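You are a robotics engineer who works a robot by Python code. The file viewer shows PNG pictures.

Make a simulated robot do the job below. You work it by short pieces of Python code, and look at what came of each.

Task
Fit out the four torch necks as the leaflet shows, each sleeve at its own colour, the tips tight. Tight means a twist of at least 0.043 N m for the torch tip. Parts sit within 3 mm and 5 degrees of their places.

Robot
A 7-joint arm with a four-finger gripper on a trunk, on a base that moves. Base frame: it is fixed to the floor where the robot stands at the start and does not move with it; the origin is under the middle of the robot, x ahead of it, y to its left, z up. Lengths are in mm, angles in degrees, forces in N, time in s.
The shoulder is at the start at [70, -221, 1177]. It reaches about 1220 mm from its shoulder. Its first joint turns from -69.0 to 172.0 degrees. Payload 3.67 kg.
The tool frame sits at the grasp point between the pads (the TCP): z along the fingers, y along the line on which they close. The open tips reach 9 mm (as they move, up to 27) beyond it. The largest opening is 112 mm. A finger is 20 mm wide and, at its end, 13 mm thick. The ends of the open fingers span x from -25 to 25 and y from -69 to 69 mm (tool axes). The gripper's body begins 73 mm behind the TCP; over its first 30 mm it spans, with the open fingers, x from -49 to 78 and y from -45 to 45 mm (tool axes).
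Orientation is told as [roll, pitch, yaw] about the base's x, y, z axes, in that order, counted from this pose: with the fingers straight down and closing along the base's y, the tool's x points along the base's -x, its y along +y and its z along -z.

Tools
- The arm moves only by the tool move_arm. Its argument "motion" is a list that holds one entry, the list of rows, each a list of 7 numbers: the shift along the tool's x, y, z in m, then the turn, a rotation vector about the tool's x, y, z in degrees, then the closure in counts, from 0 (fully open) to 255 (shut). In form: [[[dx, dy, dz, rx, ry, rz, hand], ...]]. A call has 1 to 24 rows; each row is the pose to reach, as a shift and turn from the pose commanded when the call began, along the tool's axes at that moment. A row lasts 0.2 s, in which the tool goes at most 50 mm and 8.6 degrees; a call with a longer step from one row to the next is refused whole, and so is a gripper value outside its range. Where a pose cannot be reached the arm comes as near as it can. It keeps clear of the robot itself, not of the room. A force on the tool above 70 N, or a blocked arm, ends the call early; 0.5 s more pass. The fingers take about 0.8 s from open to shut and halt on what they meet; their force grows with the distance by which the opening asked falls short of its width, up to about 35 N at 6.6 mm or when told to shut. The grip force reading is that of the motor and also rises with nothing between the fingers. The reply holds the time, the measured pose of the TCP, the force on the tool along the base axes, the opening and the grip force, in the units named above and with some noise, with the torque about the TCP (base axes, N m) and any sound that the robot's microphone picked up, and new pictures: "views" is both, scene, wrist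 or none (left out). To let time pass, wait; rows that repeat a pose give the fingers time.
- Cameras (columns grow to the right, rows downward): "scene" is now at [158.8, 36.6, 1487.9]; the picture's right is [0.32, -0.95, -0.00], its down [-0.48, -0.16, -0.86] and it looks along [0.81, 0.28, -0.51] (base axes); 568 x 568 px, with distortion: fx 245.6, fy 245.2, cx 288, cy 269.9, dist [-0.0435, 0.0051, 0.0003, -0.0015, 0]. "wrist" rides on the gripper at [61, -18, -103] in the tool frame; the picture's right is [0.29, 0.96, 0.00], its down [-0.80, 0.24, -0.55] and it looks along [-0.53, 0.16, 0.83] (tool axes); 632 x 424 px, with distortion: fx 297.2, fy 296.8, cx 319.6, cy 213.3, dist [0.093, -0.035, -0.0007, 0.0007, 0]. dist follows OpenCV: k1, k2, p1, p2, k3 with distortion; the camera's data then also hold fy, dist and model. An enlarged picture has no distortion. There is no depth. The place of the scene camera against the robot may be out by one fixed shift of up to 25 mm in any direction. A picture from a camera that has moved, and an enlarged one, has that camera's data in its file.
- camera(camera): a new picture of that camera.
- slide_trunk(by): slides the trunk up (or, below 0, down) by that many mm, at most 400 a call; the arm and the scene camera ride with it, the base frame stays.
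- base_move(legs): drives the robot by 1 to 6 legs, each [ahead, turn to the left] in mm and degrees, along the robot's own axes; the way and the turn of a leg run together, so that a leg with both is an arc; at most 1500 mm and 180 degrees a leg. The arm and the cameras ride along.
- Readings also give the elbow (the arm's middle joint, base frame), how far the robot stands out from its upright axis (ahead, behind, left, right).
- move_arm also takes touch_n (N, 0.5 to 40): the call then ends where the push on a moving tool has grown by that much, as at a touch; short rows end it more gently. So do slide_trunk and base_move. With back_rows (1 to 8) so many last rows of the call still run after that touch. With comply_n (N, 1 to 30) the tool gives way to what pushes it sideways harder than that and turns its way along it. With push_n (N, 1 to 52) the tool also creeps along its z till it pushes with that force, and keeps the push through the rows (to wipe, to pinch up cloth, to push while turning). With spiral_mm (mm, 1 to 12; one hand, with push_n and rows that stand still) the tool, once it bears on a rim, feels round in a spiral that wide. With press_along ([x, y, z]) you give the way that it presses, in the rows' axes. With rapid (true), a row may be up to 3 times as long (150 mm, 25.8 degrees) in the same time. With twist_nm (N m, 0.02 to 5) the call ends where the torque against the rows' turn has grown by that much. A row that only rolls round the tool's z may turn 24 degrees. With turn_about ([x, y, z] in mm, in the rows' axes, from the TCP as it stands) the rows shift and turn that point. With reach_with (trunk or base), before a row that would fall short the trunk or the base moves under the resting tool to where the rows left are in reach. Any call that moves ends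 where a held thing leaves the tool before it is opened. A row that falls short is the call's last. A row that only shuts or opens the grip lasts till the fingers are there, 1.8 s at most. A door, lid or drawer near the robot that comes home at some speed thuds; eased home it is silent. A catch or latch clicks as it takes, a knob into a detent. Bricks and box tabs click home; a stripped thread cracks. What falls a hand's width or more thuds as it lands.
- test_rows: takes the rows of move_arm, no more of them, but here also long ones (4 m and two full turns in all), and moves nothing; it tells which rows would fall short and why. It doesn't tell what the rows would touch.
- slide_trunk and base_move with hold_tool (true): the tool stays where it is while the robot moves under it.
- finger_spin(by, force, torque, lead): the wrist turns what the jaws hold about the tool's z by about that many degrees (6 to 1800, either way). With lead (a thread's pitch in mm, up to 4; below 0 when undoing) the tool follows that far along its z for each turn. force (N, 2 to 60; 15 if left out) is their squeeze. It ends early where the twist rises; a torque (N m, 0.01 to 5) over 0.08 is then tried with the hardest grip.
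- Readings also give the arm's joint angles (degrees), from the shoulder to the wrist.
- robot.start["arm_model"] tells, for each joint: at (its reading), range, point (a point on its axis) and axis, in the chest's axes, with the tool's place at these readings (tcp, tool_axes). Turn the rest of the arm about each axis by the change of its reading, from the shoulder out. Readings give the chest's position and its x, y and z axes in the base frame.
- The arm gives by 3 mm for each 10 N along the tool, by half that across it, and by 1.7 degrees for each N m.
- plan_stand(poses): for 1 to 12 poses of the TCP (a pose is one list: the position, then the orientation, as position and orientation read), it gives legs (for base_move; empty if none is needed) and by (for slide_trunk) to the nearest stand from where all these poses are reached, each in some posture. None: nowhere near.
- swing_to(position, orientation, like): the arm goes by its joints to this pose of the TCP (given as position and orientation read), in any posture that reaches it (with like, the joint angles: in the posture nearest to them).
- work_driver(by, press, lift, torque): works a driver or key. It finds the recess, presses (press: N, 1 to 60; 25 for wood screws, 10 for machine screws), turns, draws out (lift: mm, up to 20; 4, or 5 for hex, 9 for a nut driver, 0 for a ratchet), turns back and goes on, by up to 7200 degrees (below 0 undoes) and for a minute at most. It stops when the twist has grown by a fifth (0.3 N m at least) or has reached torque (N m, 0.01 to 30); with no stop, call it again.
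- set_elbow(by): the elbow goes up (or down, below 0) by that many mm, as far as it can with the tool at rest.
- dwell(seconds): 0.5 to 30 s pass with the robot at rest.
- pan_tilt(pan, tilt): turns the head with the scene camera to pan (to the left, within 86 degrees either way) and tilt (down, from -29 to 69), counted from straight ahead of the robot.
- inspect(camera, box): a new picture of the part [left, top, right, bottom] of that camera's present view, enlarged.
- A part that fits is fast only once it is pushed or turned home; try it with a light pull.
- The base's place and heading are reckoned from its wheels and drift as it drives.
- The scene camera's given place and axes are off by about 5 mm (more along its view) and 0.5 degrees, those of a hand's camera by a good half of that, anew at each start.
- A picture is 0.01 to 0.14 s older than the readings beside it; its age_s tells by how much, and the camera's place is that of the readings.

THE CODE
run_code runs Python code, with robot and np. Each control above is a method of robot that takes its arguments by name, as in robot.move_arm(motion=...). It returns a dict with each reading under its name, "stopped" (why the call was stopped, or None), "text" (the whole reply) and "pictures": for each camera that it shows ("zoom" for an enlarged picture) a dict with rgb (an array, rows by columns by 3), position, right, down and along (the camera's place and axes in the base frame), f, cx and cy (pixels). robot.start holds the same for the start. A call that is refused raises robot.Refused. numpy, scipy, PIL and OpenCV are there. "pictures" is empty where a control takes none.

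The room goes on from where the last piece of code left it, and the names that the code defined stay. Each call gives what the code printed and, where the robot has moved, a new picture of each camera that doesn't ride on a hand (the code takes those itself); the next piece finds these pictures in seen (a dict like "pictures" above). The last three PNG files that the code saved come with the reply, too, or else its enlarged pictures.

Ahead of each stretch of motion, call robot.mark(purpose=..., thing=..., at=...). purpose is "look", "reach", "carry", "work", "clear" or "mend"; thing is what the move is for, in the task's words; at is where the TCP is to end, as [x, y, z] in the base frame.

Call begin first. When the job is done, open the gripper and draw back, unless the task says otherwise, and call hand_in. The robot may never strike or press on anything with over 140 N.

Request:
begin()

```text
The code runs in /workdir/runs/start0.
t: 0.0
position: [605.1, 20.7, 1245.1]
orientation: [0.0, -0.1, 0.0]
force: [0.3, 0.7, -1.3]
ft_torque: [0.02, 0.01, 0.03]
grip_width: 112.0
finger_force: 0.0
joint angles: [165.2, 0.4, 29.0, 107.1, -8.6, -60.4, 32.4]
elbow: [232.7, -208.3, 1673.3]
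trunk travel left (down, up): [-625.0, 215.0]
robot x, y, heading: [-3.1, 0.9, -0.1]
stands out: [671.0, 280.0, 300.0, 300.0]
chest position: [0.5, 0.7, 1176.7]
chest axes: [[1.0, 0.0, -0.0001], [0.0, 1.0, 0.0002], [0.0001, -0.0002, 1.0]]
head pan, tilt: [18.7, 30.7]
at 0 s; pictures: scene
```

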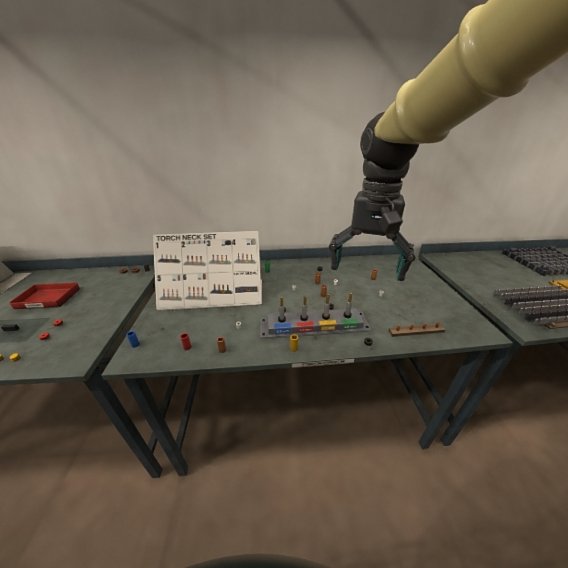

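```python
from PIL import Image
import cv2
print(robot.start.keys())
print(robot.start['arm_model'])
def sv(r,name,key='zoom'):
    Image.fromarray(r['pictures'][key]['rgb']).save(name)
r=robot.inspect(camera='scene',box=[148,222,268,322]); sv(r,'a.png'); 
print({k:(v if k!='rgb' else v.shape) for k,v in r['pictures']['zoom'].items()})
r=robot.inspect(camera='scene',box=[245,250,375,360]); sv(r,'b.png')
r=robot.camera(camera='wrist'); sv(r,'c.png','wrist')
print({k:(v if k!='rgb' else v.shape) for k,v in r['pictures']['wrist'].items()})
```

```text
dict_keys(['stopped', 'text', 't', 'position', 'orientation', 'force', 'ft_torque', 'grip_width', 'finger_force', 'joint angles', 'elbow', 'trunk travel left (down, up)', 'robot x, y, heading', 'stands out', 'chest position', 'chest axes', 'head pan, tilt', 'pictures', 'arm_model'])
{'at': [165.17, 0.45, 28.96, 107.06, -8.64, -60.38, 32.36], 'range': [[-66.0, 170.0], [-23.0, 147.0], [-147.0, 147.0], [2.0, 144.0], [-164.0, 164.0], [-115.0, 115.0], [-172.0, 172.0]], 'point': [[69.8, -136.0, 0.1], [69.8, -221.3, 0.1], [109.8, -222.5, 150.9], [233.8, -207.5, 494.8], [364.7, -131.2, 450.3], [604.4, 20.7, 289.0], [604.4, 20.7, 234.0]], 'axis': [[0.0, -1.0, 0.0002], [0.9667, 0.0, -0.2558], [0.2558, -0.0076, 0.9667], [-0.4664, 0.8749, 0.1303], [0.7345, 0.4651, -0.4942], [0.5351, -0.8448, 0.0003], [0.0002, -0.0002, -1.0]], 'slides': [False, False, False, False, False, False, False], 'tcp': [604.4, 20.6, 67.5], 'tool_axes': [[-1.0, 0.0, -0.0002], [0.0, 1.0, -0.0002], [0.0002, -0.0002, -1.0]]}
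{'position': array([ 158.8,   36.6, 1487.9]), 'right': array([ 3.214e-01, -9.469e-01, -2.000e-04]), 'down': array([-0.4833, -0.1639, -0.86  ]), 'along': array([ 0.8143,  0.2765, -0.5103]), 'f': 1145.4, 'cx': 661.3, 'cy': 274.2, 'age_s': 0.03, 'rgb': (568, 568, 3)}
{'position': array([ 543.4,    1.7, 1347.8]), 'right': array([-0.2872,  0.9579,  0.0013]), 'down': array([0.7974, 0.2383, 0.5545]), 'along': array([ 0.5309,  0.1602, -0.8322]), 'f': 297.2, 'cx': 319.6, 'cy': 213.3, 'fy': 296.8, 'dist': array([ 0.093 , -0.035 , -0.0007,  0.0007,  0.    ]), 'model': 'radial', 'age_s': 0.026, 'rgb': (424, 632, 3)}
at 0 s; pictures: a.png, b.png, c.png
```

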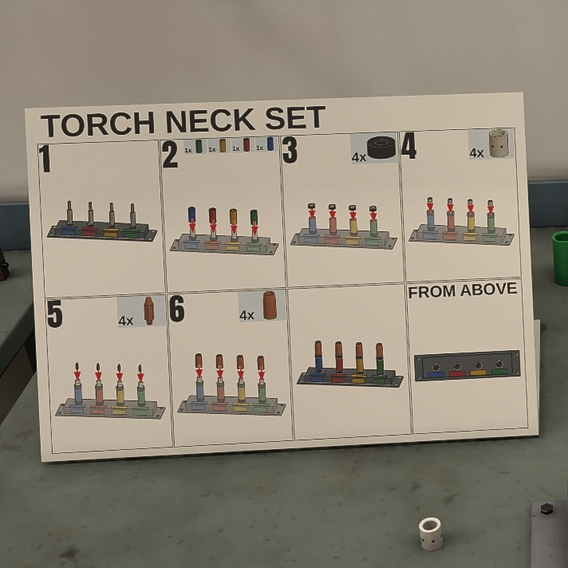

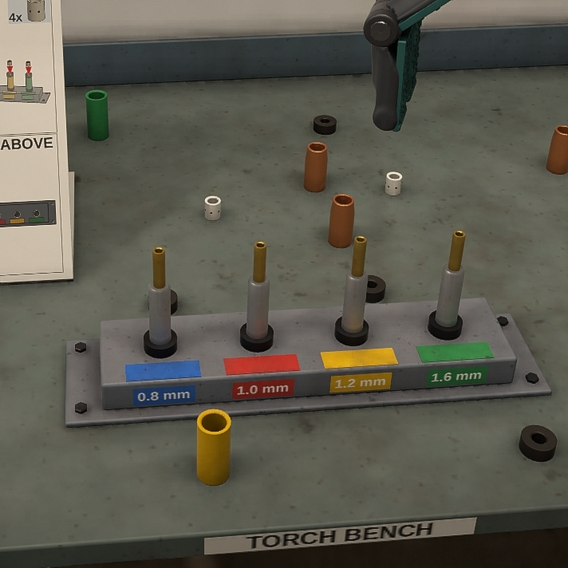

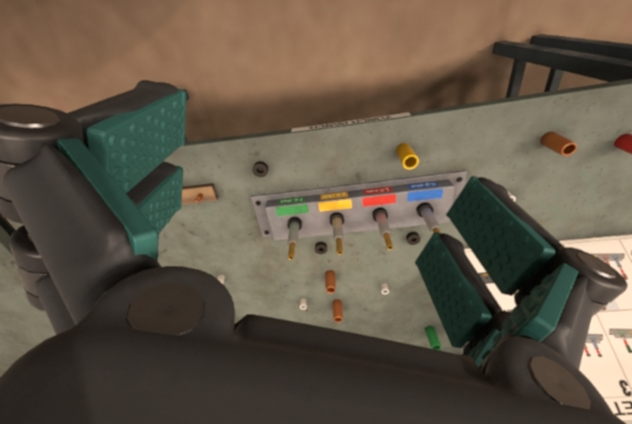

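```python
def zoom(box,name,cam='scene'):
    r=robot.inspect(camera=cam,box=[float(b) for b in box]); sv(r,name); return r['pictures']['zoom']
z=zoom([150,235,210,295],'a.png')
z=zoom([203,233,263,293],'b.png')
z=zoom([152,262,212,322],'c.png')
```

```text
at 0 s; pictures: a.png, b.png, c.png
```

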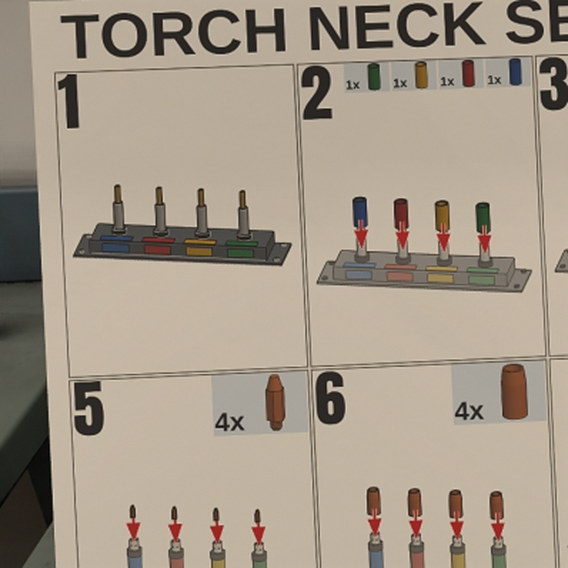

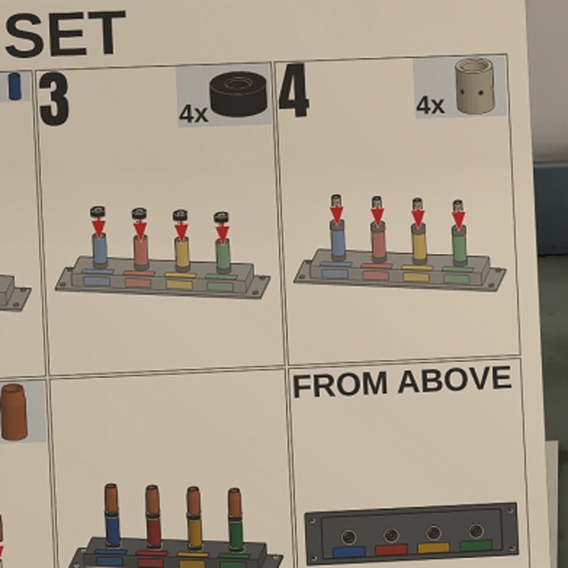

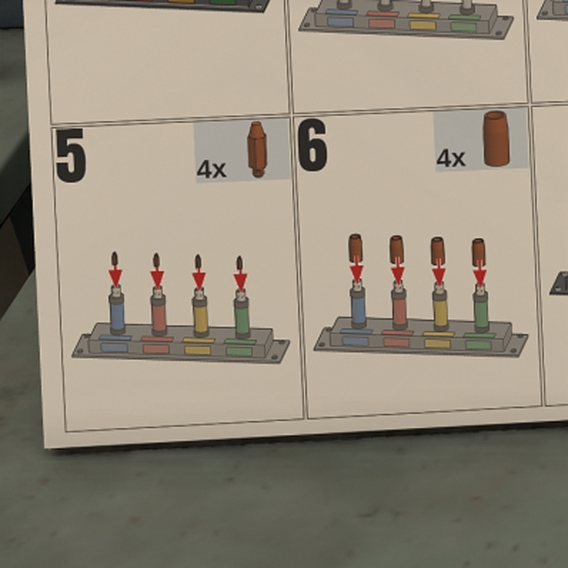

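```python
z=zoom([205,258,265,318],'a.png')
z=zoom([355,270,455,370],'b.png')
z=zoom([115,290,255,380],'c.png')
```

```text
at 0 s; pictures: a.png, b.png, c.png
```

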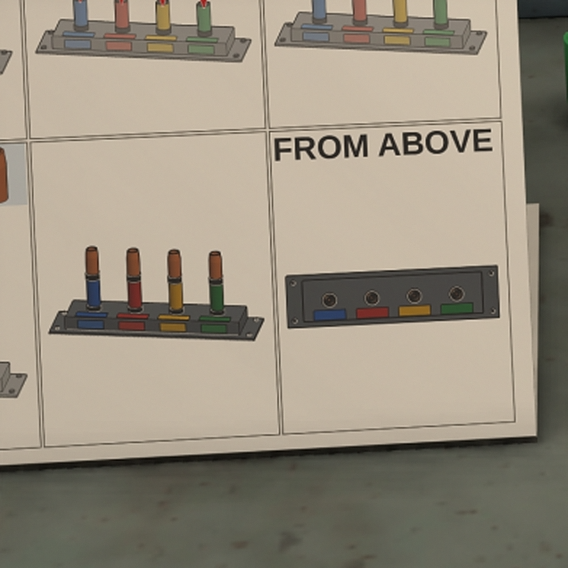

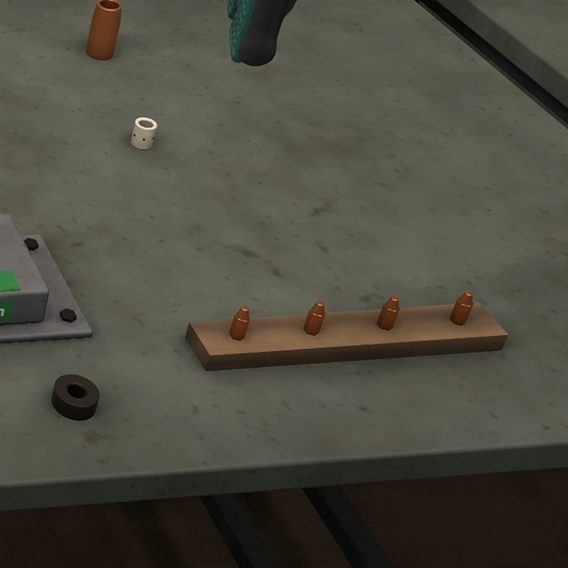

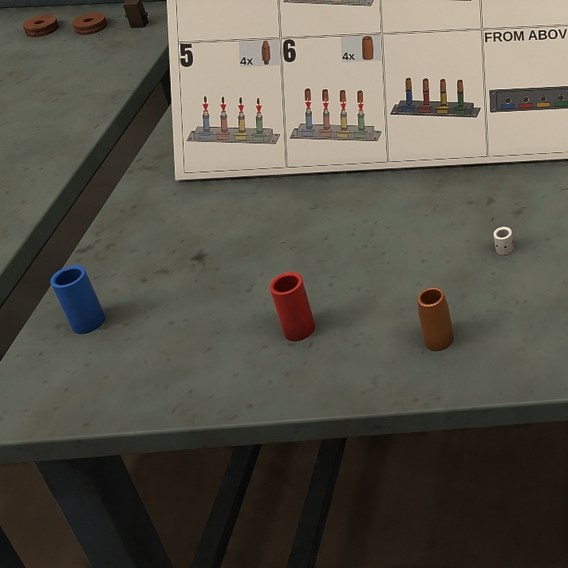

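```python
Z={}
Z['n']=zoom([268,282,318,332],'a.png')
Z['n2']=zoom([313,280,363,330],'b.png')
Z['tips']=zoom([385,300,445,360],'c.png')
```

```text
at 0 s; pictures: a.png, b.png, c.png
```

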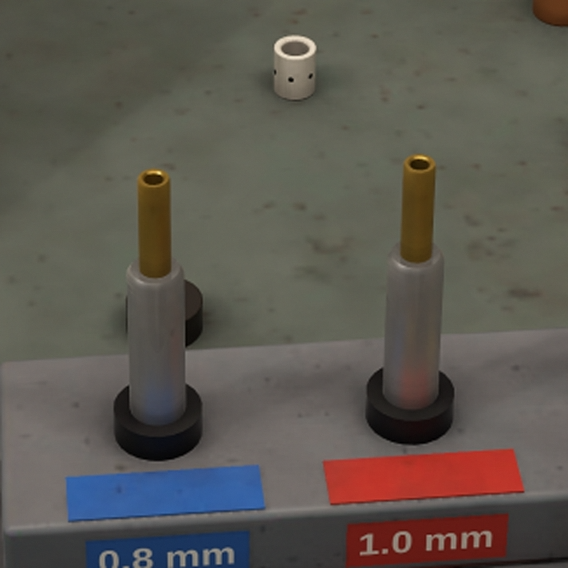

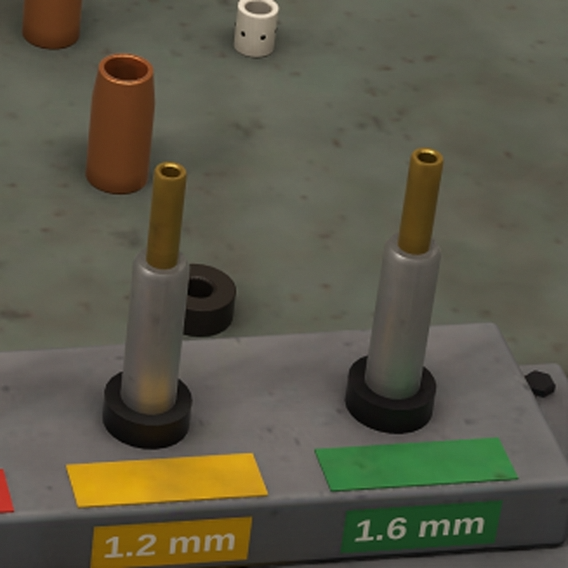

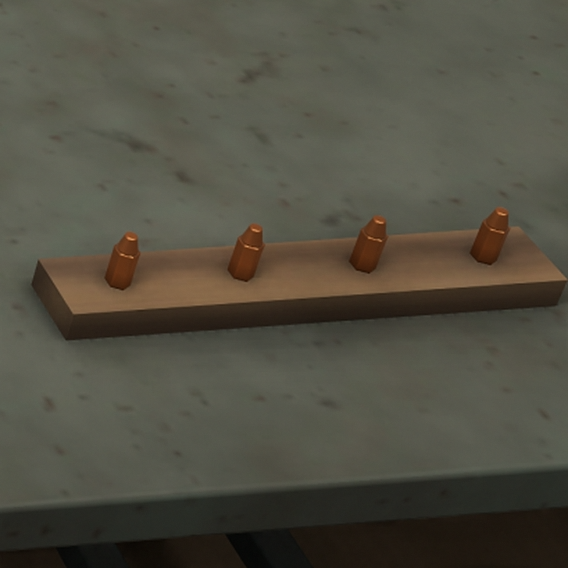

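```python
Z['w1']=zoom([240,160,480,320],'a.png','wrist')
Z['w2']=zoom([0,60,300,320],'b.png','wrist')
Z['g']=zoom([320,190,430,300],'c.png')
for k in ['w1','w2']:
    print({kk:(v if kk!='rgb' else v.shape) for kk,v in Z[k].items()})
```

```text
{'position': array([ 543.4,    1.7, 1347.8]), 'right': array([-0.2872,  0.9579,  0.0013]), 'down': array([0.7974, 0.2383, 0.5545]), 'along': array([ 0.5309,  0.1602, -0.8322]), 'f': 789.0, 'cx': 213.2, 'cy': 140.9, 'age_s': 0.026, 'rgb': (421, 632, 3)}
{'position': array([ 543.4,    1.7, 1347.8]), 'right': array([-0.2872,  0.9579,  0.0013]), 'down': array([0.7974, 0.2383, 0.5545]), 'along': array([ 0.5309,  0.1602, -0.8322]), 'f': 489.6, 'cx': 510.9, 'cy': 247.1, 'age_s': 0.026, 'rgb': (421, 632, 3)}
at 0 s; pictures: a.png, b.png, c.png
```

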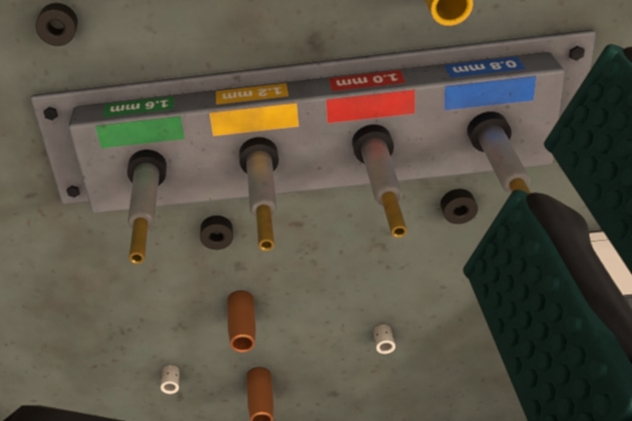

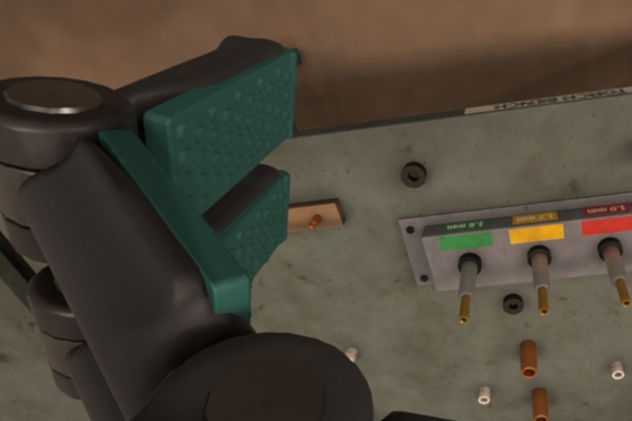

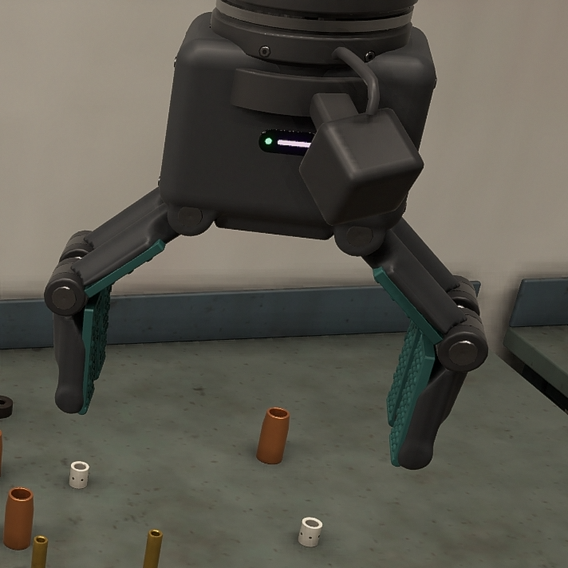

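```python
from scipy.spatial.transform import Rotation as Rot
np.set_printoptions(precision=2,suppress=True,linewidth=150)
def axes(p): return np.stack([p['right'],p['down'],p['along']],1).astype(float)
def ray(p,u,v):
    fx=p['f']; fy=p.get('fy',fx)
    if 'dist' in p:
        K=np.array([[fx,0,p['cx']],[0,fy,p['cy']],[0,0,1]])
        x,y=cv2.undistortPoints(np.array([[[u,v]]],float),K,np.array(p['dist'],float))[0,0]
    else: x,y=(u-p['cx'])/fx,(v-p['cy'])/fy
    d=axes(p)@np.array([x,y,1.]); return np.array(p['position'],float),d/np.linalg.norm(d)
def proj(p,X):
    X=np.atleast_2d(np.array(X,float)); c=(X-p['position'])@np.linalg.inv(axes(p)).T
    fx=p['f']; fy=p.get('fy',fx)
    K=np.array([[fx,0,p['cx']],[0,fy,p['cy']],[0,0,1]])
    d=np.array(p.get('dist',np.zeros(5)),float)
    return cv2.projectPoints(c,np.zeros(3),np.zeros(3),K,d)[0][:,0].squeeze()
def onz(p,u,v,z):
    o,d=ray(p,u,v); return o+d*(z-o[2])/d[2]
def tri(rs):
    A=np.zeros((3,3));b=np.zeros(3)
    for o,d in rs:
        M=np.eye(3)-np.outer(d,d);A+=M;b+=M@o
    X=np.linalg.solve(A,b)
    return X,[float(np.linalg.norm(np.cross(X-o,d))) for o,d in rs]
R0=np.diag([-1.,1,-1])
def Rof(o): return Rot.from_euler('xyz',o,degrees=True).as_matrix()@R0
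# neck tops
for nm,a,b in [('red',('n',419.5,163),('w1',399,231)),('yel',('n2',170.5,171),('w1',266,244.5)),('grn',('n2',427,157),('w1',136.5,258)),
               ('diffA',('n',295,46),('w1',386,346)),('nozA',('n2',126,68),('w1',242,342.5)),('diffB',('n2',258,7),('w1',170,386.5))]:
    print(nm,tri([ray(Z[a[0]],*a[1:]),ray(Z[b[0]],*b[1:])]))
# finger pad corners in tool frame
P=np.array(robot.start['position']);R=Rof(robot.start['orientation'])
def tool_on_y(p,u,v,y):
    o,d=ray(p,u,v); o=R.T@(o-P); d=R.T@d
    return o+d*(y-o[1])/d[1]
for uv in [(297,50),(294,137),(290,172),(287,238),(145,112)]:
    print(uv,tool_on_y(Z['w2'],*uv,-56))
for uv in [(612,45),(545,146),(515,192),(464,270)]:
    print(uv,tool_on_y(Z['w1'],*uv,56))
```

```text
red (array([799.78, 193.43, 993.65]), [1.334375837119953, 1.334375837120055])
yel (array([830.95, 121.71, 994.41]), [1.0509649314618397, 1.050964931461772])
grn (array([861.78,  50.39, 995.46]), [0.5786212143927081, 0.5786212143926796])
diffA (array([1000.29,  294.28,  883.26]), [0.781237434238379, 0.7812374342387145])
nozA (array([1000.77,  163.85,  912.24]), [0.6343866030068306, 0.6343866030066846])
diffB (array([1101.72,  129.43,  884.36]), [0.08596228580129922, 0.08596228580123542])
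(297, 50) [ 26.68 -56.     7.55]
(294, 137) [  5.96 -56.     8.78]
(290, 172) [ -2.82 -56.     7.37]
(287, 238) [-23.14 -56.     7.85]
(145, 112) [ 30.34 -56.   -44.04]
(612, 45) [26.51 56.    6.81]
(545, 146) [ 6.55 56.    7.29]
(515, 192) [-3.69 56.    7.42]
(464, 270) [-23.17  56.     7.69]
at 0 s; pictures: none, as the robot has not moved
```

```python
for t in [(25,56,8),(25,-56,8),(-25,-56,8),(5,-56,8),(-5,-56,8),(-25,56,8)]:
    print(t,proj(Z['g'],P+R@np.array(t,float)))
Z['gl']=zoom([322,240,362,280],'a.png')
Z['gr']=zoom([382,245,422,285],'b.png')
Z['far']=zoom([255,245,350,340],'c.png')
for t in [(25,56,8),(5,56,8),(-5,56,8),(-25,56,8)]:
    print(t,proj(Z['gl'],P+R@np.array(t,float)))
for t in [(25,-56,8),(5,-56,8),(-5,-56,8),(-25,-56,8)]:
    print(t,proj(Z['gr'],P+R@np.array(t,float)))
```

```text
(25, 56, 8) [ 88.07 426.55]
(25, -56, 8) [394.94 477.66]
(-25, -56, 8) [389.24 411.51]
(5, -56, 8) [392.54 449.82]
(-5, -56, 8) [391.4  436.61]
(-25, 56, 8) [106.57 368.3 ]
(25, 56, 8) [220.56 459.89]
(5, 56, 8) [241.84 392.88]
(-5, 56, 8) [251.97 360.99]
(-25, 56, 8) [271.29 300.19]
(25, -56, 8) [219.63 531.2 ]
(5, -56, 8) [213.06 455.05]
(-5, -56, 8) [209.95 418.93]
(-25, -56, 8) [204.02 350.28]
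at 0 s; pictures: a.png, b.png, c.png
```

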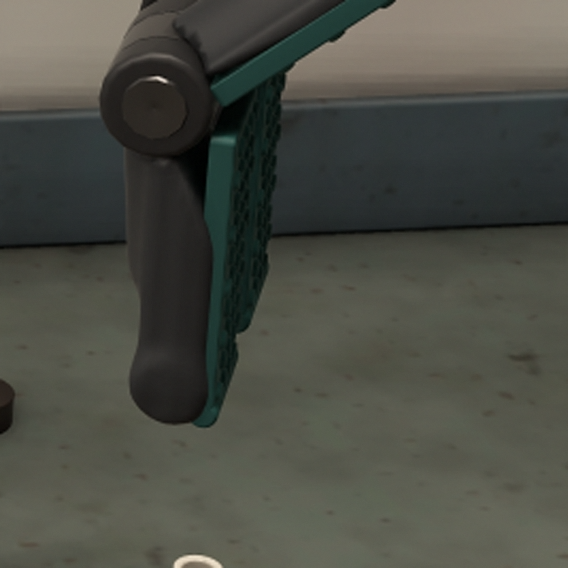

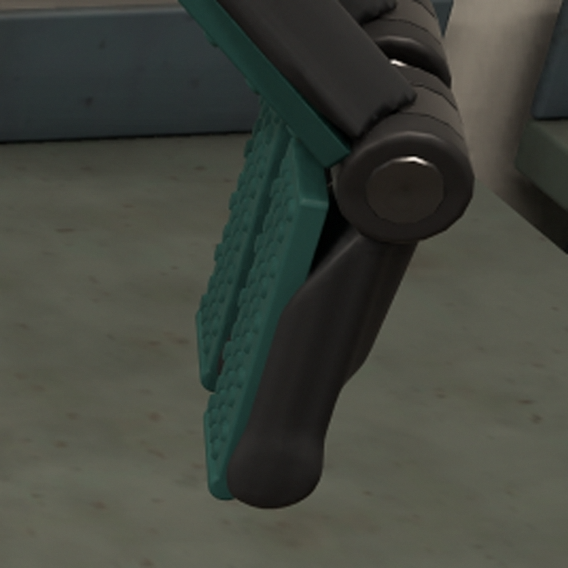

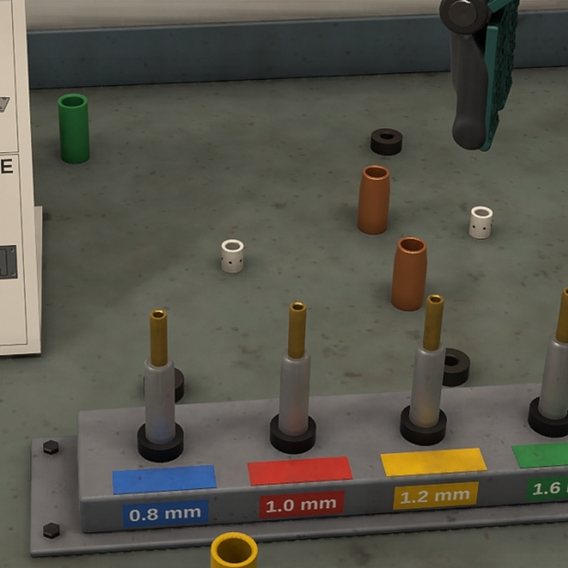

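```python
S0=robot.start['pictures']['scene']
rough={'blue':(133,339),'red':(186,341),'nozC':(221,345),'diffC':(238.5,325),'yellow':(294,342),'ringA':(368.5,342),'green':(267,266),'ringB':(319,268),
 'nozB':(317.5,277),'nozA':(323,290),'diffA':(293.5,287),'diffB':(335.5,281.5),'nozD':(374,274),'diffD':(381.5,293),'ringC':(282,309),'ringD':(330,305.5)}
def tile(ims,n,sz=284):
    rows=[]
    ims=[cv2.resize(i,(sz,sz),interpolation=cv2.INTER_AREA) if i.shape[:2]!=(sz,sz) else i for i in ims]
    while len(ims)%n: ims.append(np.zeros((sz,sz,3),np.uint8))
    return np.vstack([np.hstack(ims[i:i+n]) for i in range(0,len(ims),n)])
O0={}
for k,(u,v) in rough.items():
    O0[k]=robot.inspect(camera='scene',box=[u-14,v-14,u+14,v+14])['pictures']['zoom']
Image.fromarray(tile([O0[k]['rgb'] for k in rough],4)).save('a.png')
print({k:O0[k]['f'] for k in O0})
```

```text
{'blue': 3379.7, 'red': 3379.7, 'nozC': 3379.7, 'diffC': 3379.7, 'yellow': 3379.7, 'ringA': 3379.7, 'green': 3379.7, 'ringB': 3379.7, 'nozB': 3379.7, 'nozA': 3379.7, 'diffA': 3379.7, 'diffB': 3379.7, 'nozD': 3379.7, 'diffD': 3379.7, 'ringC': 3379.7, 'ringD': 3379.7}
at 0 s; pictures: a.png
```

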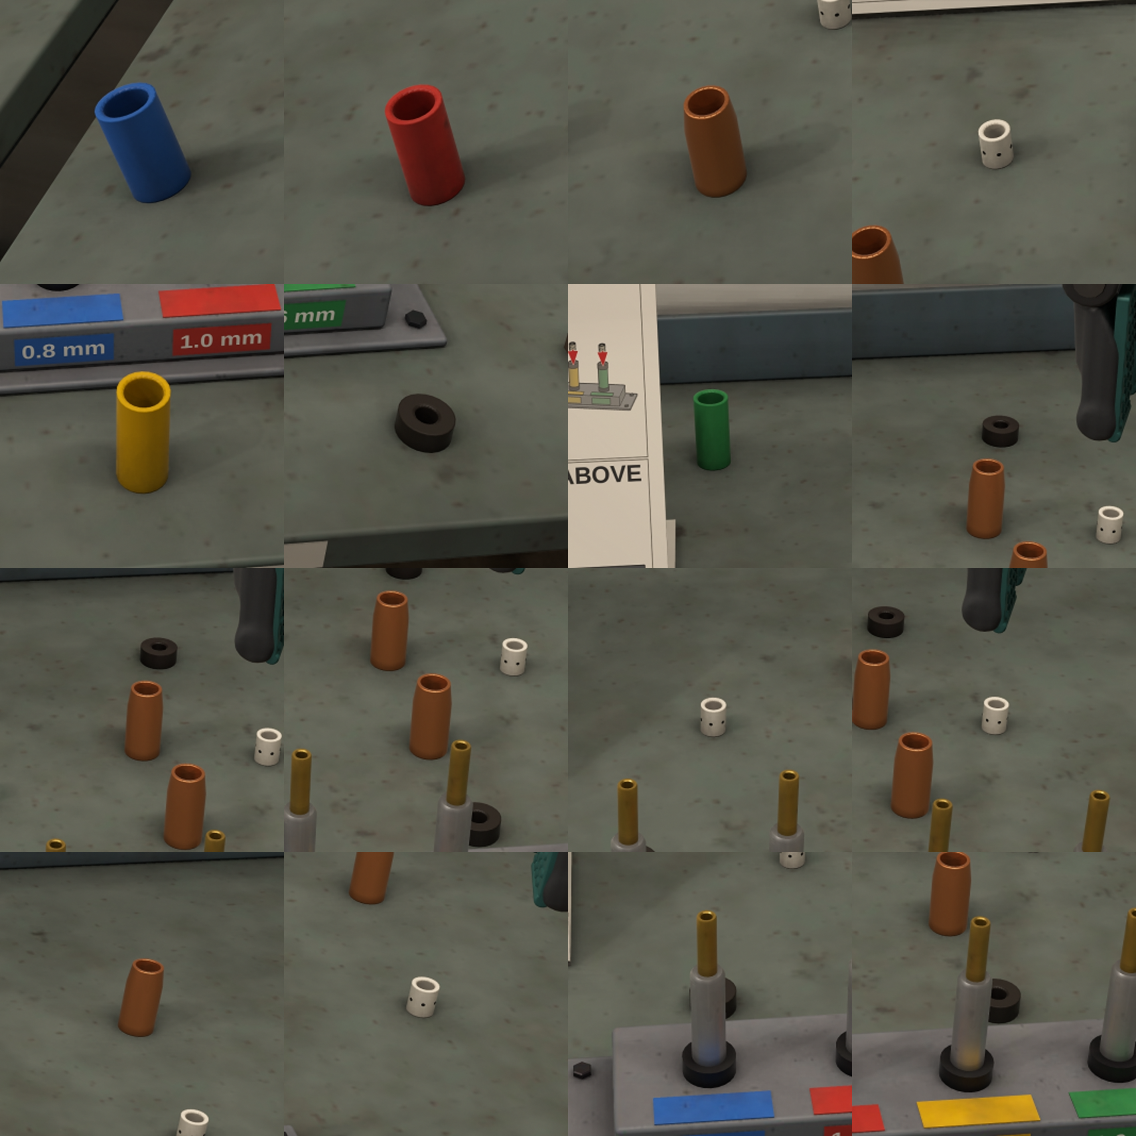

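```python
tops={'blue':(126,104),'red':(414-284,103),'nozC':(708-568,101),'diffC':(994-852,130),'yellow':(143,388-284),'ringA':(426-284,415-284),'green':(711-568,398-284),'ringB':(1000-852,425-284),
'nozB':(146,689-568),'nozA':(433-284,682-568),'diffA':(713-568,705-568),'diffB':(996-852,704-568),'nozD':(148,966-852),'diffD':(425-284,985-852),'ringD':(997-852,994-852)}
print('yellow',tri([ray(O0['yellow'],286,208),ray(Z['w1'],452,8)]))
print('ringA',tri([ray(O0['ringA'],284,262),ray(Z['w1'],56,27)]))
print('ringD',tri([ray(O0['ringD'],290,284),ray(Z['w1'],216,236)]))
ZT=867
H={'sl':50,'noz':46,'diff':17,'ring':11}
def kind(k): return 'noz' if k.startswith('noz') else 'diff' if k.startswith('diff') else 'ring' if k.startswith('ring') else 'sl'
M={}
for k,(u,v) in tops.items():
    M[k]=onz(O0[k],2*u,2*v,ZT+H[kind(k)])
M['ringC']=onz(Z['w1'],459,210,ZT+11)
for i,uv in enumerate([(130,236),(255,228),(379,220),(501,212)]): M['tip%d'%i]=onz(Z['tips'],*uv,ZT+32)
M['Nblue']=onz(Z['n'],154,178,994);M['Nred']=onz(Z['n'],419.5,163,994);M['Nyellow']=onz(Z['n2'],170.5,171,994);M['Ngreen']=onz(Z['n2'],427,157,994)
for k in M: print(k,M[k])
E={'FL':onz(S0,101,375,ZT),'FR':onz(S0,512,345,ZT),'BL':onz(S0,160,265,ZT),'BR':onz(S0,420,254,ZT),'leafL':onz(S0,156,310,ZT),'leafR':onz(S0,262,305,ZT)}
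for k in E: print(k,E[k])
import matplotlib; matplotlib.use('Agg'); import matplotlib.pyplot as plt
plt.figure(figsize=(9,8))
for k,v in {**M,**E}.items(): plt.plot(-v[1],v[0],'o'); plt.text(-v[1],v[0],k,fontsize=8)
plt.plot([221,0],[70,0],'k*'); plt.axis('equal'); plt.grid(); plt.savefig('a.png'); plt.close()
```

```text
yellow (array([688.75, 194.92, 915.18]), [1.4307868494960325, 1.4307868494960154])
ringA (array([789.04, -32.04, 873.93]), [0.04091030264708808, 0.04091030264706702])
ringD (array([932.48, 121.66, 872.45]), [0.5173759719835753, 0.517375971983632])
blue [527.69 694.67 917.  ]
red [579.26 525.57 917.  ]
nozC [607.09 410.54 913.  ]
diffC [715.48 410.35 884.  ]
yellow [688.02 195.82 917.  ]
ringA [784.86 -31.55 878.  ]
green [1108.68  465.25  917.  ]
ringB [1201.3   224.28  878.  ]
nozB [1085.84  209.39  913.  ]
nozA [1000.62  164.87  913.  ]
diffA [998.99 294.65 884.  ]
diffB [1101.85  129.53  884.  ]
nozD [1204.45  -32.03  913.  ]
diffD [1077.6   -67.59  884.  ]
ringD [925.88 121.37 878.  ]
ringC [850.07 289.31 878.  ]
tip0 [ 867.8  -125.41  899.  ]
tip1 [ 887.65 -170.54  899.  ]
tip2 [ 907.55 -215.71  899.  ]
tip3 [ 927.37 -260.56  899.  ]
Nblue [768.76 266.24 994.  ]
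Nred [800.75 194.57 994.  ]
Nyellow [832.45 122.75 994.  ]
Ngreen [864.22  50.98 994.  ]
FL [402.63 696.59 867.  ]
FR [ 923.13 -499.86  867.  ]
BL [ 984.15 1016.86  867.  ]
BR [1556.65 -277.4   867.  ]
leafL [691.48 763.6  867.  ]
leafR [855.67 382.88 867.  ]
Traceback (most recent call last):
  File "code9", line 19, in <module>
    import matplotlib; matplotlib.use('Agg'); import matplotlib.pyplot as plt
    ^^^^^^^^^^^^^^^^^
ModuleNotFoundError: No module named 'matplotlib'
at 0 s; pictures: none, as the robot has not moved
```

```python
rs=[robot.camera(camera='wrist') for i in range(8)]
print(rs[0].keys()); print(rs[0]['text'])
for r in rs: print(r.get('t'),r.get('position'),r.get('orientation'),r.get('force'),r['pictures']['wrist']['position'])
poses=[[*map(float,M[k][:2]),900.,0,0,23.5] for k in ['blue','green','ringB','nozD','tip3','ringA','yellow']]+[[*map(float,M[k][:2]),1090.,0,0,23.5] for k in ['Nblue','Ngreen']]
print(robot.plan_stand(poses=poses)['text'])
# leaflet corners, assuming a plane leaning back
f_=np.array([np.cos(np.radians(23.5)),np.sin(np.radians(23.5)),0]); l_=np.array([-f_[1],f_[0],0])
for uv in [(153,235),(259,231.5)]:
    o,d=ray(S0,*uv)
    for z in [1080,1100,1120,1140,1160]:
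        X=o+d*(z-o[2])/d[2]; print(uv,z,X@f_,X@l_)
```

```text
dict_keys(['stopped', 'text', 'taken', 'pictures'])
taken
None None None None [ 543.4    1.7 1347.8]
None None None None [ 543.4    1.7 1347.8]
None None None None [ 543.4    1.7 1347.8]
None None None None [ 543.4    1.7 1347.8]
None None None None [ 543.4    1.7 1347.8]
None None None None [ 543.4    1.7 1347.8]
None None None None [ 543.4    1.7 1347.8]
None None None None [ 543.4    1.7 1347.8]
legs: [[0.0, 26.6], [335.4, 0.0], [0.0, -11.6]]
by: 100.0
(153, 235) 1080 1191.5322119015693 473.8423754872255
(153, 235) 1100 1140.9654623959773 449.15008184123093
(153, 235) 1120 1090.3987128903852 424.45778819523633
(153, 235) 1140 1039.8319633847937 399.7654945492417
(153, 235) 1160 989.2652138792016 375.07320090324714
(259, 231.5) 1080 1188.7570848070136 13.69599741287118
(259, 231.5) 1100 1138.326404293555 11.56542860504056
(259, 231.5) 1120 1087.8957237800962 9.434859797210004
(259, 231.5) 1140 1037.4650432666374 7.3042909893794485
(259, 231.5) 1160 987.0343627531786 5.173722181548888
at 0 s; pictures: scene
```

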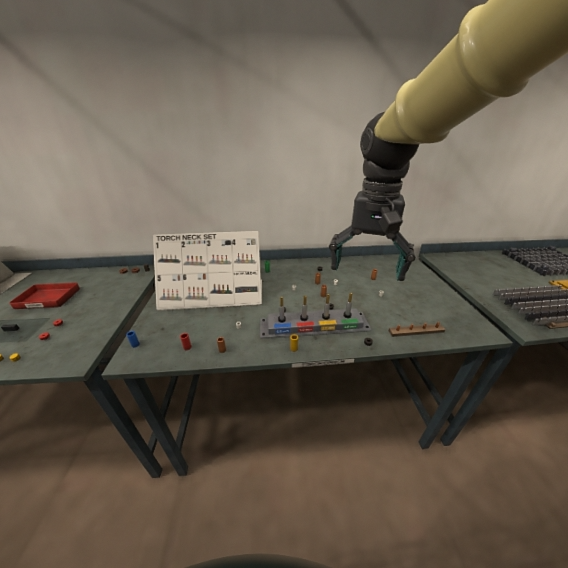

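```python
from scipy.optimize import least_squares
AM=robot.start['arm_model']; q0=np.array(AM['at']); lim=np.array(AM['range'])
def fk(q):
    Rr=np.eye(3);t=np.zeros(3);pts=[]
    for i in range(7):
        a=np.array(AM['axis'][i]);a=a/np.linalg.norm(a);p=np.array(AM['point'][i])
        pts.append(Rr@p+t)
        Ri=Rot.from_rotvec(a*np.radians(q[i]-q0[i])).as_matrix()
        t=Rr@(p-Ri@p)+t;Rr=Rr@Ri
    return Rr@np.array(AM['tcp'])+t,Rr@np.array(AM['tool_axes']).T,pts
def Rz(a): return Rot.from_euler('z',a,degrees=True).as_matrix()
def ik(p,R,chest,head,qi=q0,w=0.02):
    pc=Rz(-head)@(np.array(p)-chest);Rc=Rz(-head)@R
    def res(q):
        t,Rr,_=fk(q)
        m=np.minimum(q-lim[:,0],lim[:,1]-q)
        return np.r_[t-pc,300*Rot.from_matrix(Rr@Rc.T).as_rotvec(),w*(q-qi),0.1*np.maximum(0,12-m)]
    s=least_squares(res,np.clip(qi,lim[:,0]+.1,lim[:,1]-.1),bounds=(lim[:,0],lim[:,1]))
    return s.x,np.linalg.norm(s.fun[:6]),Rz(head)@fk(s.x)[2][3]+chest
for chest,head in [(np.array([292,61,1177.]),23.5),(np.array([300,150,1277.]),15)]:
    print(chest,head)
    for k,z in [('blue',910),('red',910),('yellow',910),('green',910),('ringA',893),('ringB',893),('nozD',900),('tip3',910),('tip0',910),('Nblue',1070),('Ngreen',1070),('Ngreen',950)]:
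        q,e,el=ik([*M[k][:2],z],Rof([0,0,23.5]),chest,head); print(k,q.round(0),round(e,1),el.round(0))
```

```text
[ 292.   61. 1177.] 23.5
blue [ 94. -23.  82.  80. -85. -81. 102.] 0.1 [ 775.  288. 1202.]
red [134. -21.  54. 107. -45. -39.  91.] 0.0 [ 688.  224. 1491.]
yellow [152. -13.  25. 142. -10.  -7.  38.] 0.0 [ 638.  115. 1603.]
green [118.  -9.  19.  65. -16. -54.  27.] 0.0 [ 838.  158. 1384.]
ringA [147.  12.  -6. 144. -56.  -8.  45.] 19.7 [ 766.  -92. 1587.]
ringB [121.   9.  14.  76. -23. -48.  15.] 0.0 [ 896.    0. 1411.]
nozD [130.  28.   4.  89. -31. -43.   5.] 0.0 [ 884. -182. 1448.]
tip3 [159.  32. -31. 128. -41. -22.  -3.] 0.0 [ 729. -310. 1567.]
tip0 [153.  19. -19. 138. -37. -12.  11.] 0.0 [ 749. -180. 1595.]
Nblue [160.   0.  30. 127. -17. -37.  42.] 0.0 [ 627.  -15. 1655.]
Ngreen [165.  19.   8. 133. -33. -39.  30.] 0.0 [ 656. -200. 1646.]
Ngreen [152.   8.   2. 135. -26. -19.  23.] 0.0 [ 724.  -72. 1615.]
[ 300.  150. 1277.] 15
blue [  77.  -23.   81.   90. -102.  -86.  105.] 0.1 [ 800.  300. 1170.]
red [116. -19.  58. 114. -78. -44. 112.] 0.0 [ 797.  263. 1472.]
yellow [137. -19.  20. 143.   4.  10.  15.] 0.0 [ 724.  221. 1611.]
green [113. -12.  22.  69. -22. -46.  26.] 0.0 [ 859.  193. 1440.]
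ringA [131.   5. -11. 142. -25.  12.   6.] 0.0 [ 837.   15. 1591.]
ringB [113.   6.  15.  75. -25. -42.  11.] 0.0 [ 909.   39. 1450.]
nozD [119.  25.   9.  84. -32. -39.  -0.] 0.0 [ 897. -142. 1475.]
tip3 [144.  37. -23. 120. -49. -17.  -2.] 0.0 [ 766. -293. 1584.]
tip0 [137.  19. -18. 132. -38.  -2.   4.] 0.0 [ 818. -126. 1610.]
Nblue [155.  -8.  27. 133. -14. -21.  32.] 0.0 [ 644.  102. 1726.]
Ngreen [155.  11.   3. 135. -31. -23.  18.] 0.0 [ 693.  -77. 1723.]
Ngreen [139.   4.  -1. 134. -28.  -6.  16.] 0.0 [ 789.   11. 1645.]
at 0 s; pictures: none, as the robot has not moved
```

```python
def arc(s,a):
    t=np.radians(a); return np.array([s*np.sin(t)/t,s*(1-np.cos(t))/t])
for s,a in [(200,40),(170,50),(220,35)]:
    chest=np.r_[arc(s,a),1177.];head=a
    print(chest,head)
    for k,z in [('blue',910),('red',910),('yellow',910),('green',910),('ringA',893),('ringB',893),('nozD',900),('tip3',910),('Nblue',1070),('Ngreen',1070),('Ngreen',950)]:
        q,e,el=ik([*M[k][:2],z],Rof([0,0,23.5]),chest,head); print(k,q.round(0),round(e,1),el.round(0))
```

```text
[ 184.15   67.02 1177.  ] 40
blue [127. -17.  40.  88. -32. -45.  78.] 0.0 [ 579.  338. 1451.]
red [140. -14.  28. 112. -17. -27.  62.] 0.0 [ 549.  275. 1541.]
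yellow [149.   2.   0. 141. -14.  -8.  30.] 0.0 [ 622.  122. 1603.]
green [116.  11.  12.  61. -19. -57.  22.] 0.0 [ 806.  175. 1367.]
ringA [153.  22. -30. 140. -33.  -7.  12.] 0.0 [ 702.  -67. 1587.]
ringB [120.  29.   6.  68. -25. -53.   9.] 0.0 [ 855.   18. 1378.]
nozD [134.  45.  -6.  77. -33. -50.  -1.] 0.0 [ 837. -161. 1405.]
tip3 [163.  37. -53. 117. -16. -25. -30.] 0.0 [ 699. -226. 1554.]
Nblue [161.  10.   6. 126. -19. -37.  34.] 0.0 [ 587.    3. 1651.]
Ngreen [166.  12. -24. 127.  -8. -36.  -3.] 0.0 [ 573.  -50. 1661.]
Ngreen [157.  23. -19. 129. -31. -24.  18.] 0.0 [ 686.  -81. 1599.]
[ 149.23   69.59 1177.  ] 50
blue [132. -14.  25.  94. -16. -38.  65.] 0.0 [ 511.  372. 1488.]
red [142. -11.  15. 117.  -2. -24.  46.] 0.0 [ 500.  312. 1556.]
yellow [151.  10. -13. 143. -17.  -7.  27.] 0.0 [ 622.  132. 1604.]
green [119.  23.   6.  63. -20. -56.  20.] 0.0 [ 801.  186. 1374.]
ringA [160.  29. -46. 138. -31.  -9.   5.] 0.0 [ 686.  -63. 1585.]
ringB [125.  40.  -1.  67. -27. -54.   8.] 0.0 [ 845.   29. 1372.]
nozD [144.  55. -19.  74. -34. -52.  -4.] 0.0 [ 822. -146. 1391.]
tip3 [165.  39. -68. 113.   2. -26. -48.] 0.0 [ 705. -159. 1546.]
Nblue [165.  10. -11. 128. -11. -36.  22.] 0.0 [ 547.   50. 1660.]
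Ngreen [166.  11. -41. 126.   1. -36. -17.] 0.0 [ 557.   14. 1660.]
Ngreen [161.  26. -35. 128. -22. -23.   5.] 0.0 [ 667.  -41. 1601.]
[ 206.57   65.13 1177.  ] 35
blue [124. -19.  47.  86. -40. -49.  84.] 0.0 [ 617.  323. 1425.]
red [139. -16.  35. 110. -25. -30.  70.] 0.0 [ 580.  257. 1531.]
yellow [149.  -2.   7. 141. -13.  -8.  31.] 0.0 [ 623.  117. 1602.]
green [115.   5.  14.  61. -18. -57.  23.] 0.0 [ 810.  169. 1366.]
ringA [151.  18. -23. 141. -31.  -6.  14.] 0.0 [ 710.  -64. 1589.]
ringB [119.  23.   9.  69. -24. -52.  11.] 0.0 [ 862.   13. 1382.]
nozD [132.  40.  -2.  79. -32. -49.   0.] 0.0 [ 846. -167. 1413.]
tip3 [162.  36. -45. 119. -25. -24. -21.] 0.0 [ 700. -257. 1556.]
Nblue [160.   7.  13. 126. -18. -37.  35.] 0.0 [ 594.   -2. 1651.]
Ngreen [170.  51.   6. 128. -61. -62.  48.] 0.1 [ 697. -350. 1498.]
Ngreen [154.  19. -13. 130. -30. -23.  19.] 0.0 [ 694.  -82. 1601.]
at 0 s; pictures: none, as the robot has not moved
```

```python
robot.mark(purpose='reach',thing='red sleeve',at=[620,466,1245])
r=robot.base_move(legs=[[185,40]]); print(r['text'])
r=robot.pan_tilt(pan=-20,tilt=44); print(r['text'])
last=r
w=robot.camera(camera='wrist'); sv(w,'a.png','wrist')
```

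```text
t: 2.4
position: [627.6, 456.4, 1245.4]
orientation: [0.0, 0.1, 39.1]
force: [-0.2, -0.7, 0.4]
ft_torque: [0.01, 0.01, 0.01]
grip_width: 112.0
finger_force: 0.1
joint angles: [165.2, 0.5, 28.9, 107.1, -8.6, -60.4, 32.3]
elbow: [484.8, 47.3, 1673.1]
trunk travel left (down, up): [-625.0, 215.0]
robot x, y, heading: [170.6, 60.0, 39.2]
stands out: [671.0, 280.0, 300.0, 300.0]
chest position: [170.0, 59.3, 1178.2]
chest axes: [[0.7764, 0.6303, 0.0], [-0.6303, 0.7764, 0.0003], [0.0002, -0.0002, 1.0]]
head pan, tilt: [18.7, 30.7]
t: 3.9
position: [627.7, 456.7, 1245.4]
orientation: [0.0, 0.1, 39.1]
force: [-0.5, -0.1, 0.6]
ft_torque: [0.0, 0.0, -0.01]
grip_width: 112.0
finger_force: 0.0
joint angles: [165.2, 0.5, 28.9, 107.1, -8.6, -60.4, 32.3]
elbow: [484.8, 47.3, 1673.1]
trunk travel left (down, up): [-625.0, 215.0]
robot x, y, heading: [170.6, 60.0, 39.2]
stands out: [671.0, 280.0, 300.0, 300.0]
chest position: [170.0, 59.5, 1178.2]
chest axes: [[0.7763, 0.6303, -0.0001], [-0.6303, 0.7763, 0.0002], [0.0002, -0.0001, 1.0]]
head pan, tilt: [-20.0, 43.9]
at 4 s; pictures: scene, a.png
```

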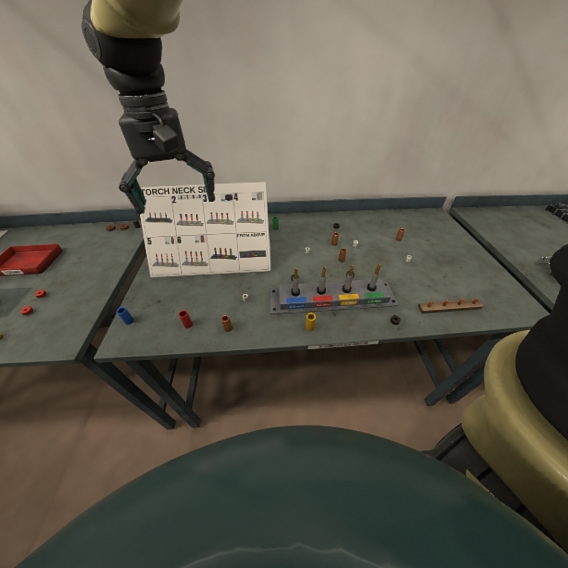

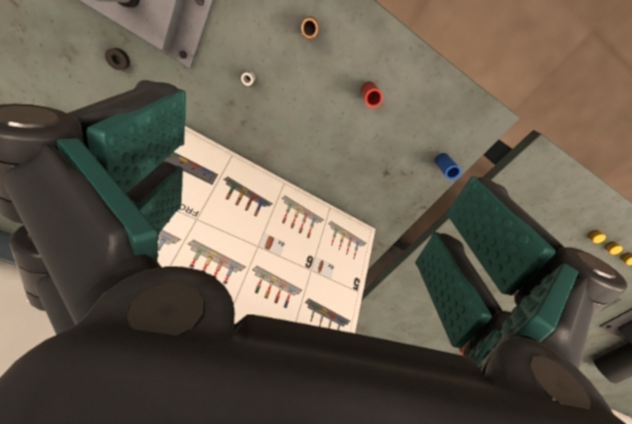

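```python
lib='''
import numpy as np, cv2
from scipy.ndimage import map_coordinates, gaussian_filter
from scipy.optimize import least_squares
def pj(p,X):
    A=np.stack([p['right'],p['down'],p['along']],1).astype(float)
    c=(np.atleast_2d(X)-p['position'])@np.linalg.inv(A).T
    return np.stack([p['f']*c[:,0]/c[:,2]+p['cx'],p['f']*c[:,1]/c[:,2]+p['cy']],1)
def contour_spec(cam,c,parts):
    # parts: ('circ',r,z,which,n) which: all/far/near ; ('side',r0,z0,r1,z1,n). returns list of (part index, param)
    out=[]
    v=np.array(cam[:2])-np.array(c[:2]); a0=np.arctan2(v[1],v[0]); D=np.linalg.norm(v)
    for i,pt in enumerate(parts):
        if pt[0]=='circ':
            r,z,wh,n=pt[1:]
            if wh=='all': an=a0+np.linspace(0,2*np.pi,n,endpoint=False)
            else:
                h=np.arccos(min(1,r/max(D,1e-6)))
                if wh=='near':
                    if h<0.3: continue
                    an=a0+np.linspace(-h*.9,h*.9,n)
                else: an=a0+np.linspace(h*1.05,2*np.pi-h*1.05,n)
            out+=[(i,a,0) for a in an]
        else:
            r0,z0,r1,z1,n=pt[1:]
            if D<1.5*r0: continue
            h=np.arccos(r0/D)
            for s in (-1,1): out+=[(i,a0+s*h,t) for t in np.linspace(0,1,n)]
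    return out
def contour_pts(c,parts,spec):
    X=np.zeros((len(spec),3));T=np.zeros((len(spec),3))
    for k,(i,a,t) in enumerate(spec):
        pt=parts[i];ca,sa=np.cos(a),np.sin(a)
        if pt[0]=='circ':
            X[k]=(c[0]+pt[1]*ca,c[1]+pt[1]*sa,c[2]+pt[2]);T[k]=(-sa,ca,0)
        else:
            r=pt[1]+(pt[3]-pt[1])*t;X[k]=(c[0]+r*ca,c[1]+r*sa,c[2]+pt[2]+(pt[4]-pt[2])*t);T[k]=((pt[3]-pt[1])*ca,(pt[3]-pt[1])*sa,pt[4]-pt[2])
    return X,T/np.linalg.norm(T,axis=1,keepdims=True)
def edges(p,X,T,rng,sig=1.2):
    key='_s%g'%sig
    if key not in p: p[key]=np.stack([gaussian_filter(np.sqrt(p['rgb'][...,c].astype(np.float32)),sig) for c in range(3)])
    im=p[key]
    u=pj(p,X);t=pj(p,X+0.05*T)-u;t/=np.linalg.norm(t,axis=1,keepdims=True);n=np.stack([t[:,1],-t[:,0]],1)
    s=np.arange(-rng-1,rng+1.01,0.5)
    prof=0
    for o in (-2,0,2):
        G=u[:,None]+n[:,None]*s[None,:,None]+o*t[:,None]
        prof=prof+np.stack([map_coordinates(im[c],[G[...,1],G[...,0]],order=1,mode='nearest') for c in range(3)])/3
    g=np.linalg.norm(prof[...,4:]-prof[...,:-4],axis=0);s2=s[2:-2]
    k=(g*np.exp(-0.5*(s2/rng)**2)).argmax(1);kk=np.clip(k,1,len(s2)-2);I=np.arange(len(k))
    a,b,c=g[I,kk-1],g[I,kk],g[I,kk+1];den=a-2*b+c
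    d=s2[kk]+0.5*np.clip(np.where(np.abs(den)>1e-9,0.5*(a-c)/np.where(np.abs(den)>1e-9,den,1),0),-1,1)
    H,W=im.shape[1:]
    ok=(k==kk)&(u[:,0]>3)&(u[:,0]<W-3)&(u[:,1]>3)&(u[:,1]<H-3)
    w=np.clip(b/0.5,0,1)*ok
    return u+n*d[:,None],n,w
def fit_model(p,model,x0,free,rngs=(14,8,5,3,3),sig=1.2):
    # model(x)->(c,parts)
    x=np.array(x0,float);free=list(free)
    for rng in rngs:
        c,parts=model(x);spec=contour_spec(p['position'],c,parts)
        X,T=contour_pts(c,parts,spec);e,n,w=edges(p,X,T,rng,sig)
        def res(y):
            xx=x.copy();xx[free]=y;c,parts=model(xx)
            return np.r_[w*((pj(p,contour_pts(c,parts,spec)[0])-e)*n).sum(1),0.02*(y-np.array(x0,float)[free])]
        s=least_squares(res,x[free],loss='cauchy',f_scale=max(0.8,rng/4));x[free]=s.x
    c,parts=model(x);X,T=contour_pts(c,parts,spec);rr=((pj(p,X)-e)*n).sum(1)
    return x,dict(X=X,e=e,n=n,w=w,good=float(np.mean((np.abs(rr)<1.2)&(w>0.3))),spec=spec)
def overlay(p,X,col=(0,255,255),im=None):
    im=p['rgb'].copy() if im is None else im
    for u in pj(p,X):
        if np.all(np.abs(u)<5000): cv2.circle(im,(int(round(u[0]*8)),int(round(u[1]*8))),9,col,-1,cv2.LINE_AA,3)
    return im
'''
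open('vis.py','w').write(lib); exec(lib)
FULL={}
def look(cam):
    FULL[cam]=robot.camera(camera=cam)['pictures'][cam]; return FULL[cam]
def zoom_at(cam,X,half_mm,fresh=False):
    p=look(cam) if fresh or cam not in FULL else FULL[cam]
    u=proj(p,X); d=(np.array(X)-p['position'])@p['along']; h=max(half_mm*p['f']/d,10)
    Hh,Ww=p['rgb'].shape[:2]
    hw=h*Ww/Hh
    box=[max(0,u[0]-hw),max(0,u[1]-h),min(Ww,u[0]+hw),min(Hh,u[1]+h)]
    return robot.inspect(camera=cam,box=[float(b) for b in box])['pictures']['zoom']
look('scene');look('wrist')
S1={}
for k in M:
    h={'sl':25,'noz':23,'diff':8,'ring':5}[kind(k)] if k[0]!='N' and k[:3]!='tip' else (45 if k[0]=='N' else 10)
    S1[k]=zoom_at('scene',M[k]-[0,0,h],60 if k[0]=='N' else 45)
ims=[overlay(S1[k],M[k][None]) for k in M]
Image.fromarray(tile(ims,6,220)).save('a.png')
W1={k:zoom_at('wrist',M[k]-[0,0,10],40) for k in ['red','blue','nozC','diffC','ringC']}
Image.fromarray(tile([overlay(W1[k],M[k][None])[:,106:530] for k in W1],3,424)).save('b.png')
print(list(M))
```

```text
['blue', 'red', 'nozC', 'diffC', 'yellow', 'ringA', 'green', 'ringB', 'nozB', 'nozA', 'diffA', 'diffB', 'nozD', 'diffD', 'ringD', 'ringC', 'tip0', 'tip1', 'tip2', 'tip3', 'Nblue', 'Nred', 'Nyellow', 'Ngreen']
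at 4 s; pictures: a.png, b.png
```

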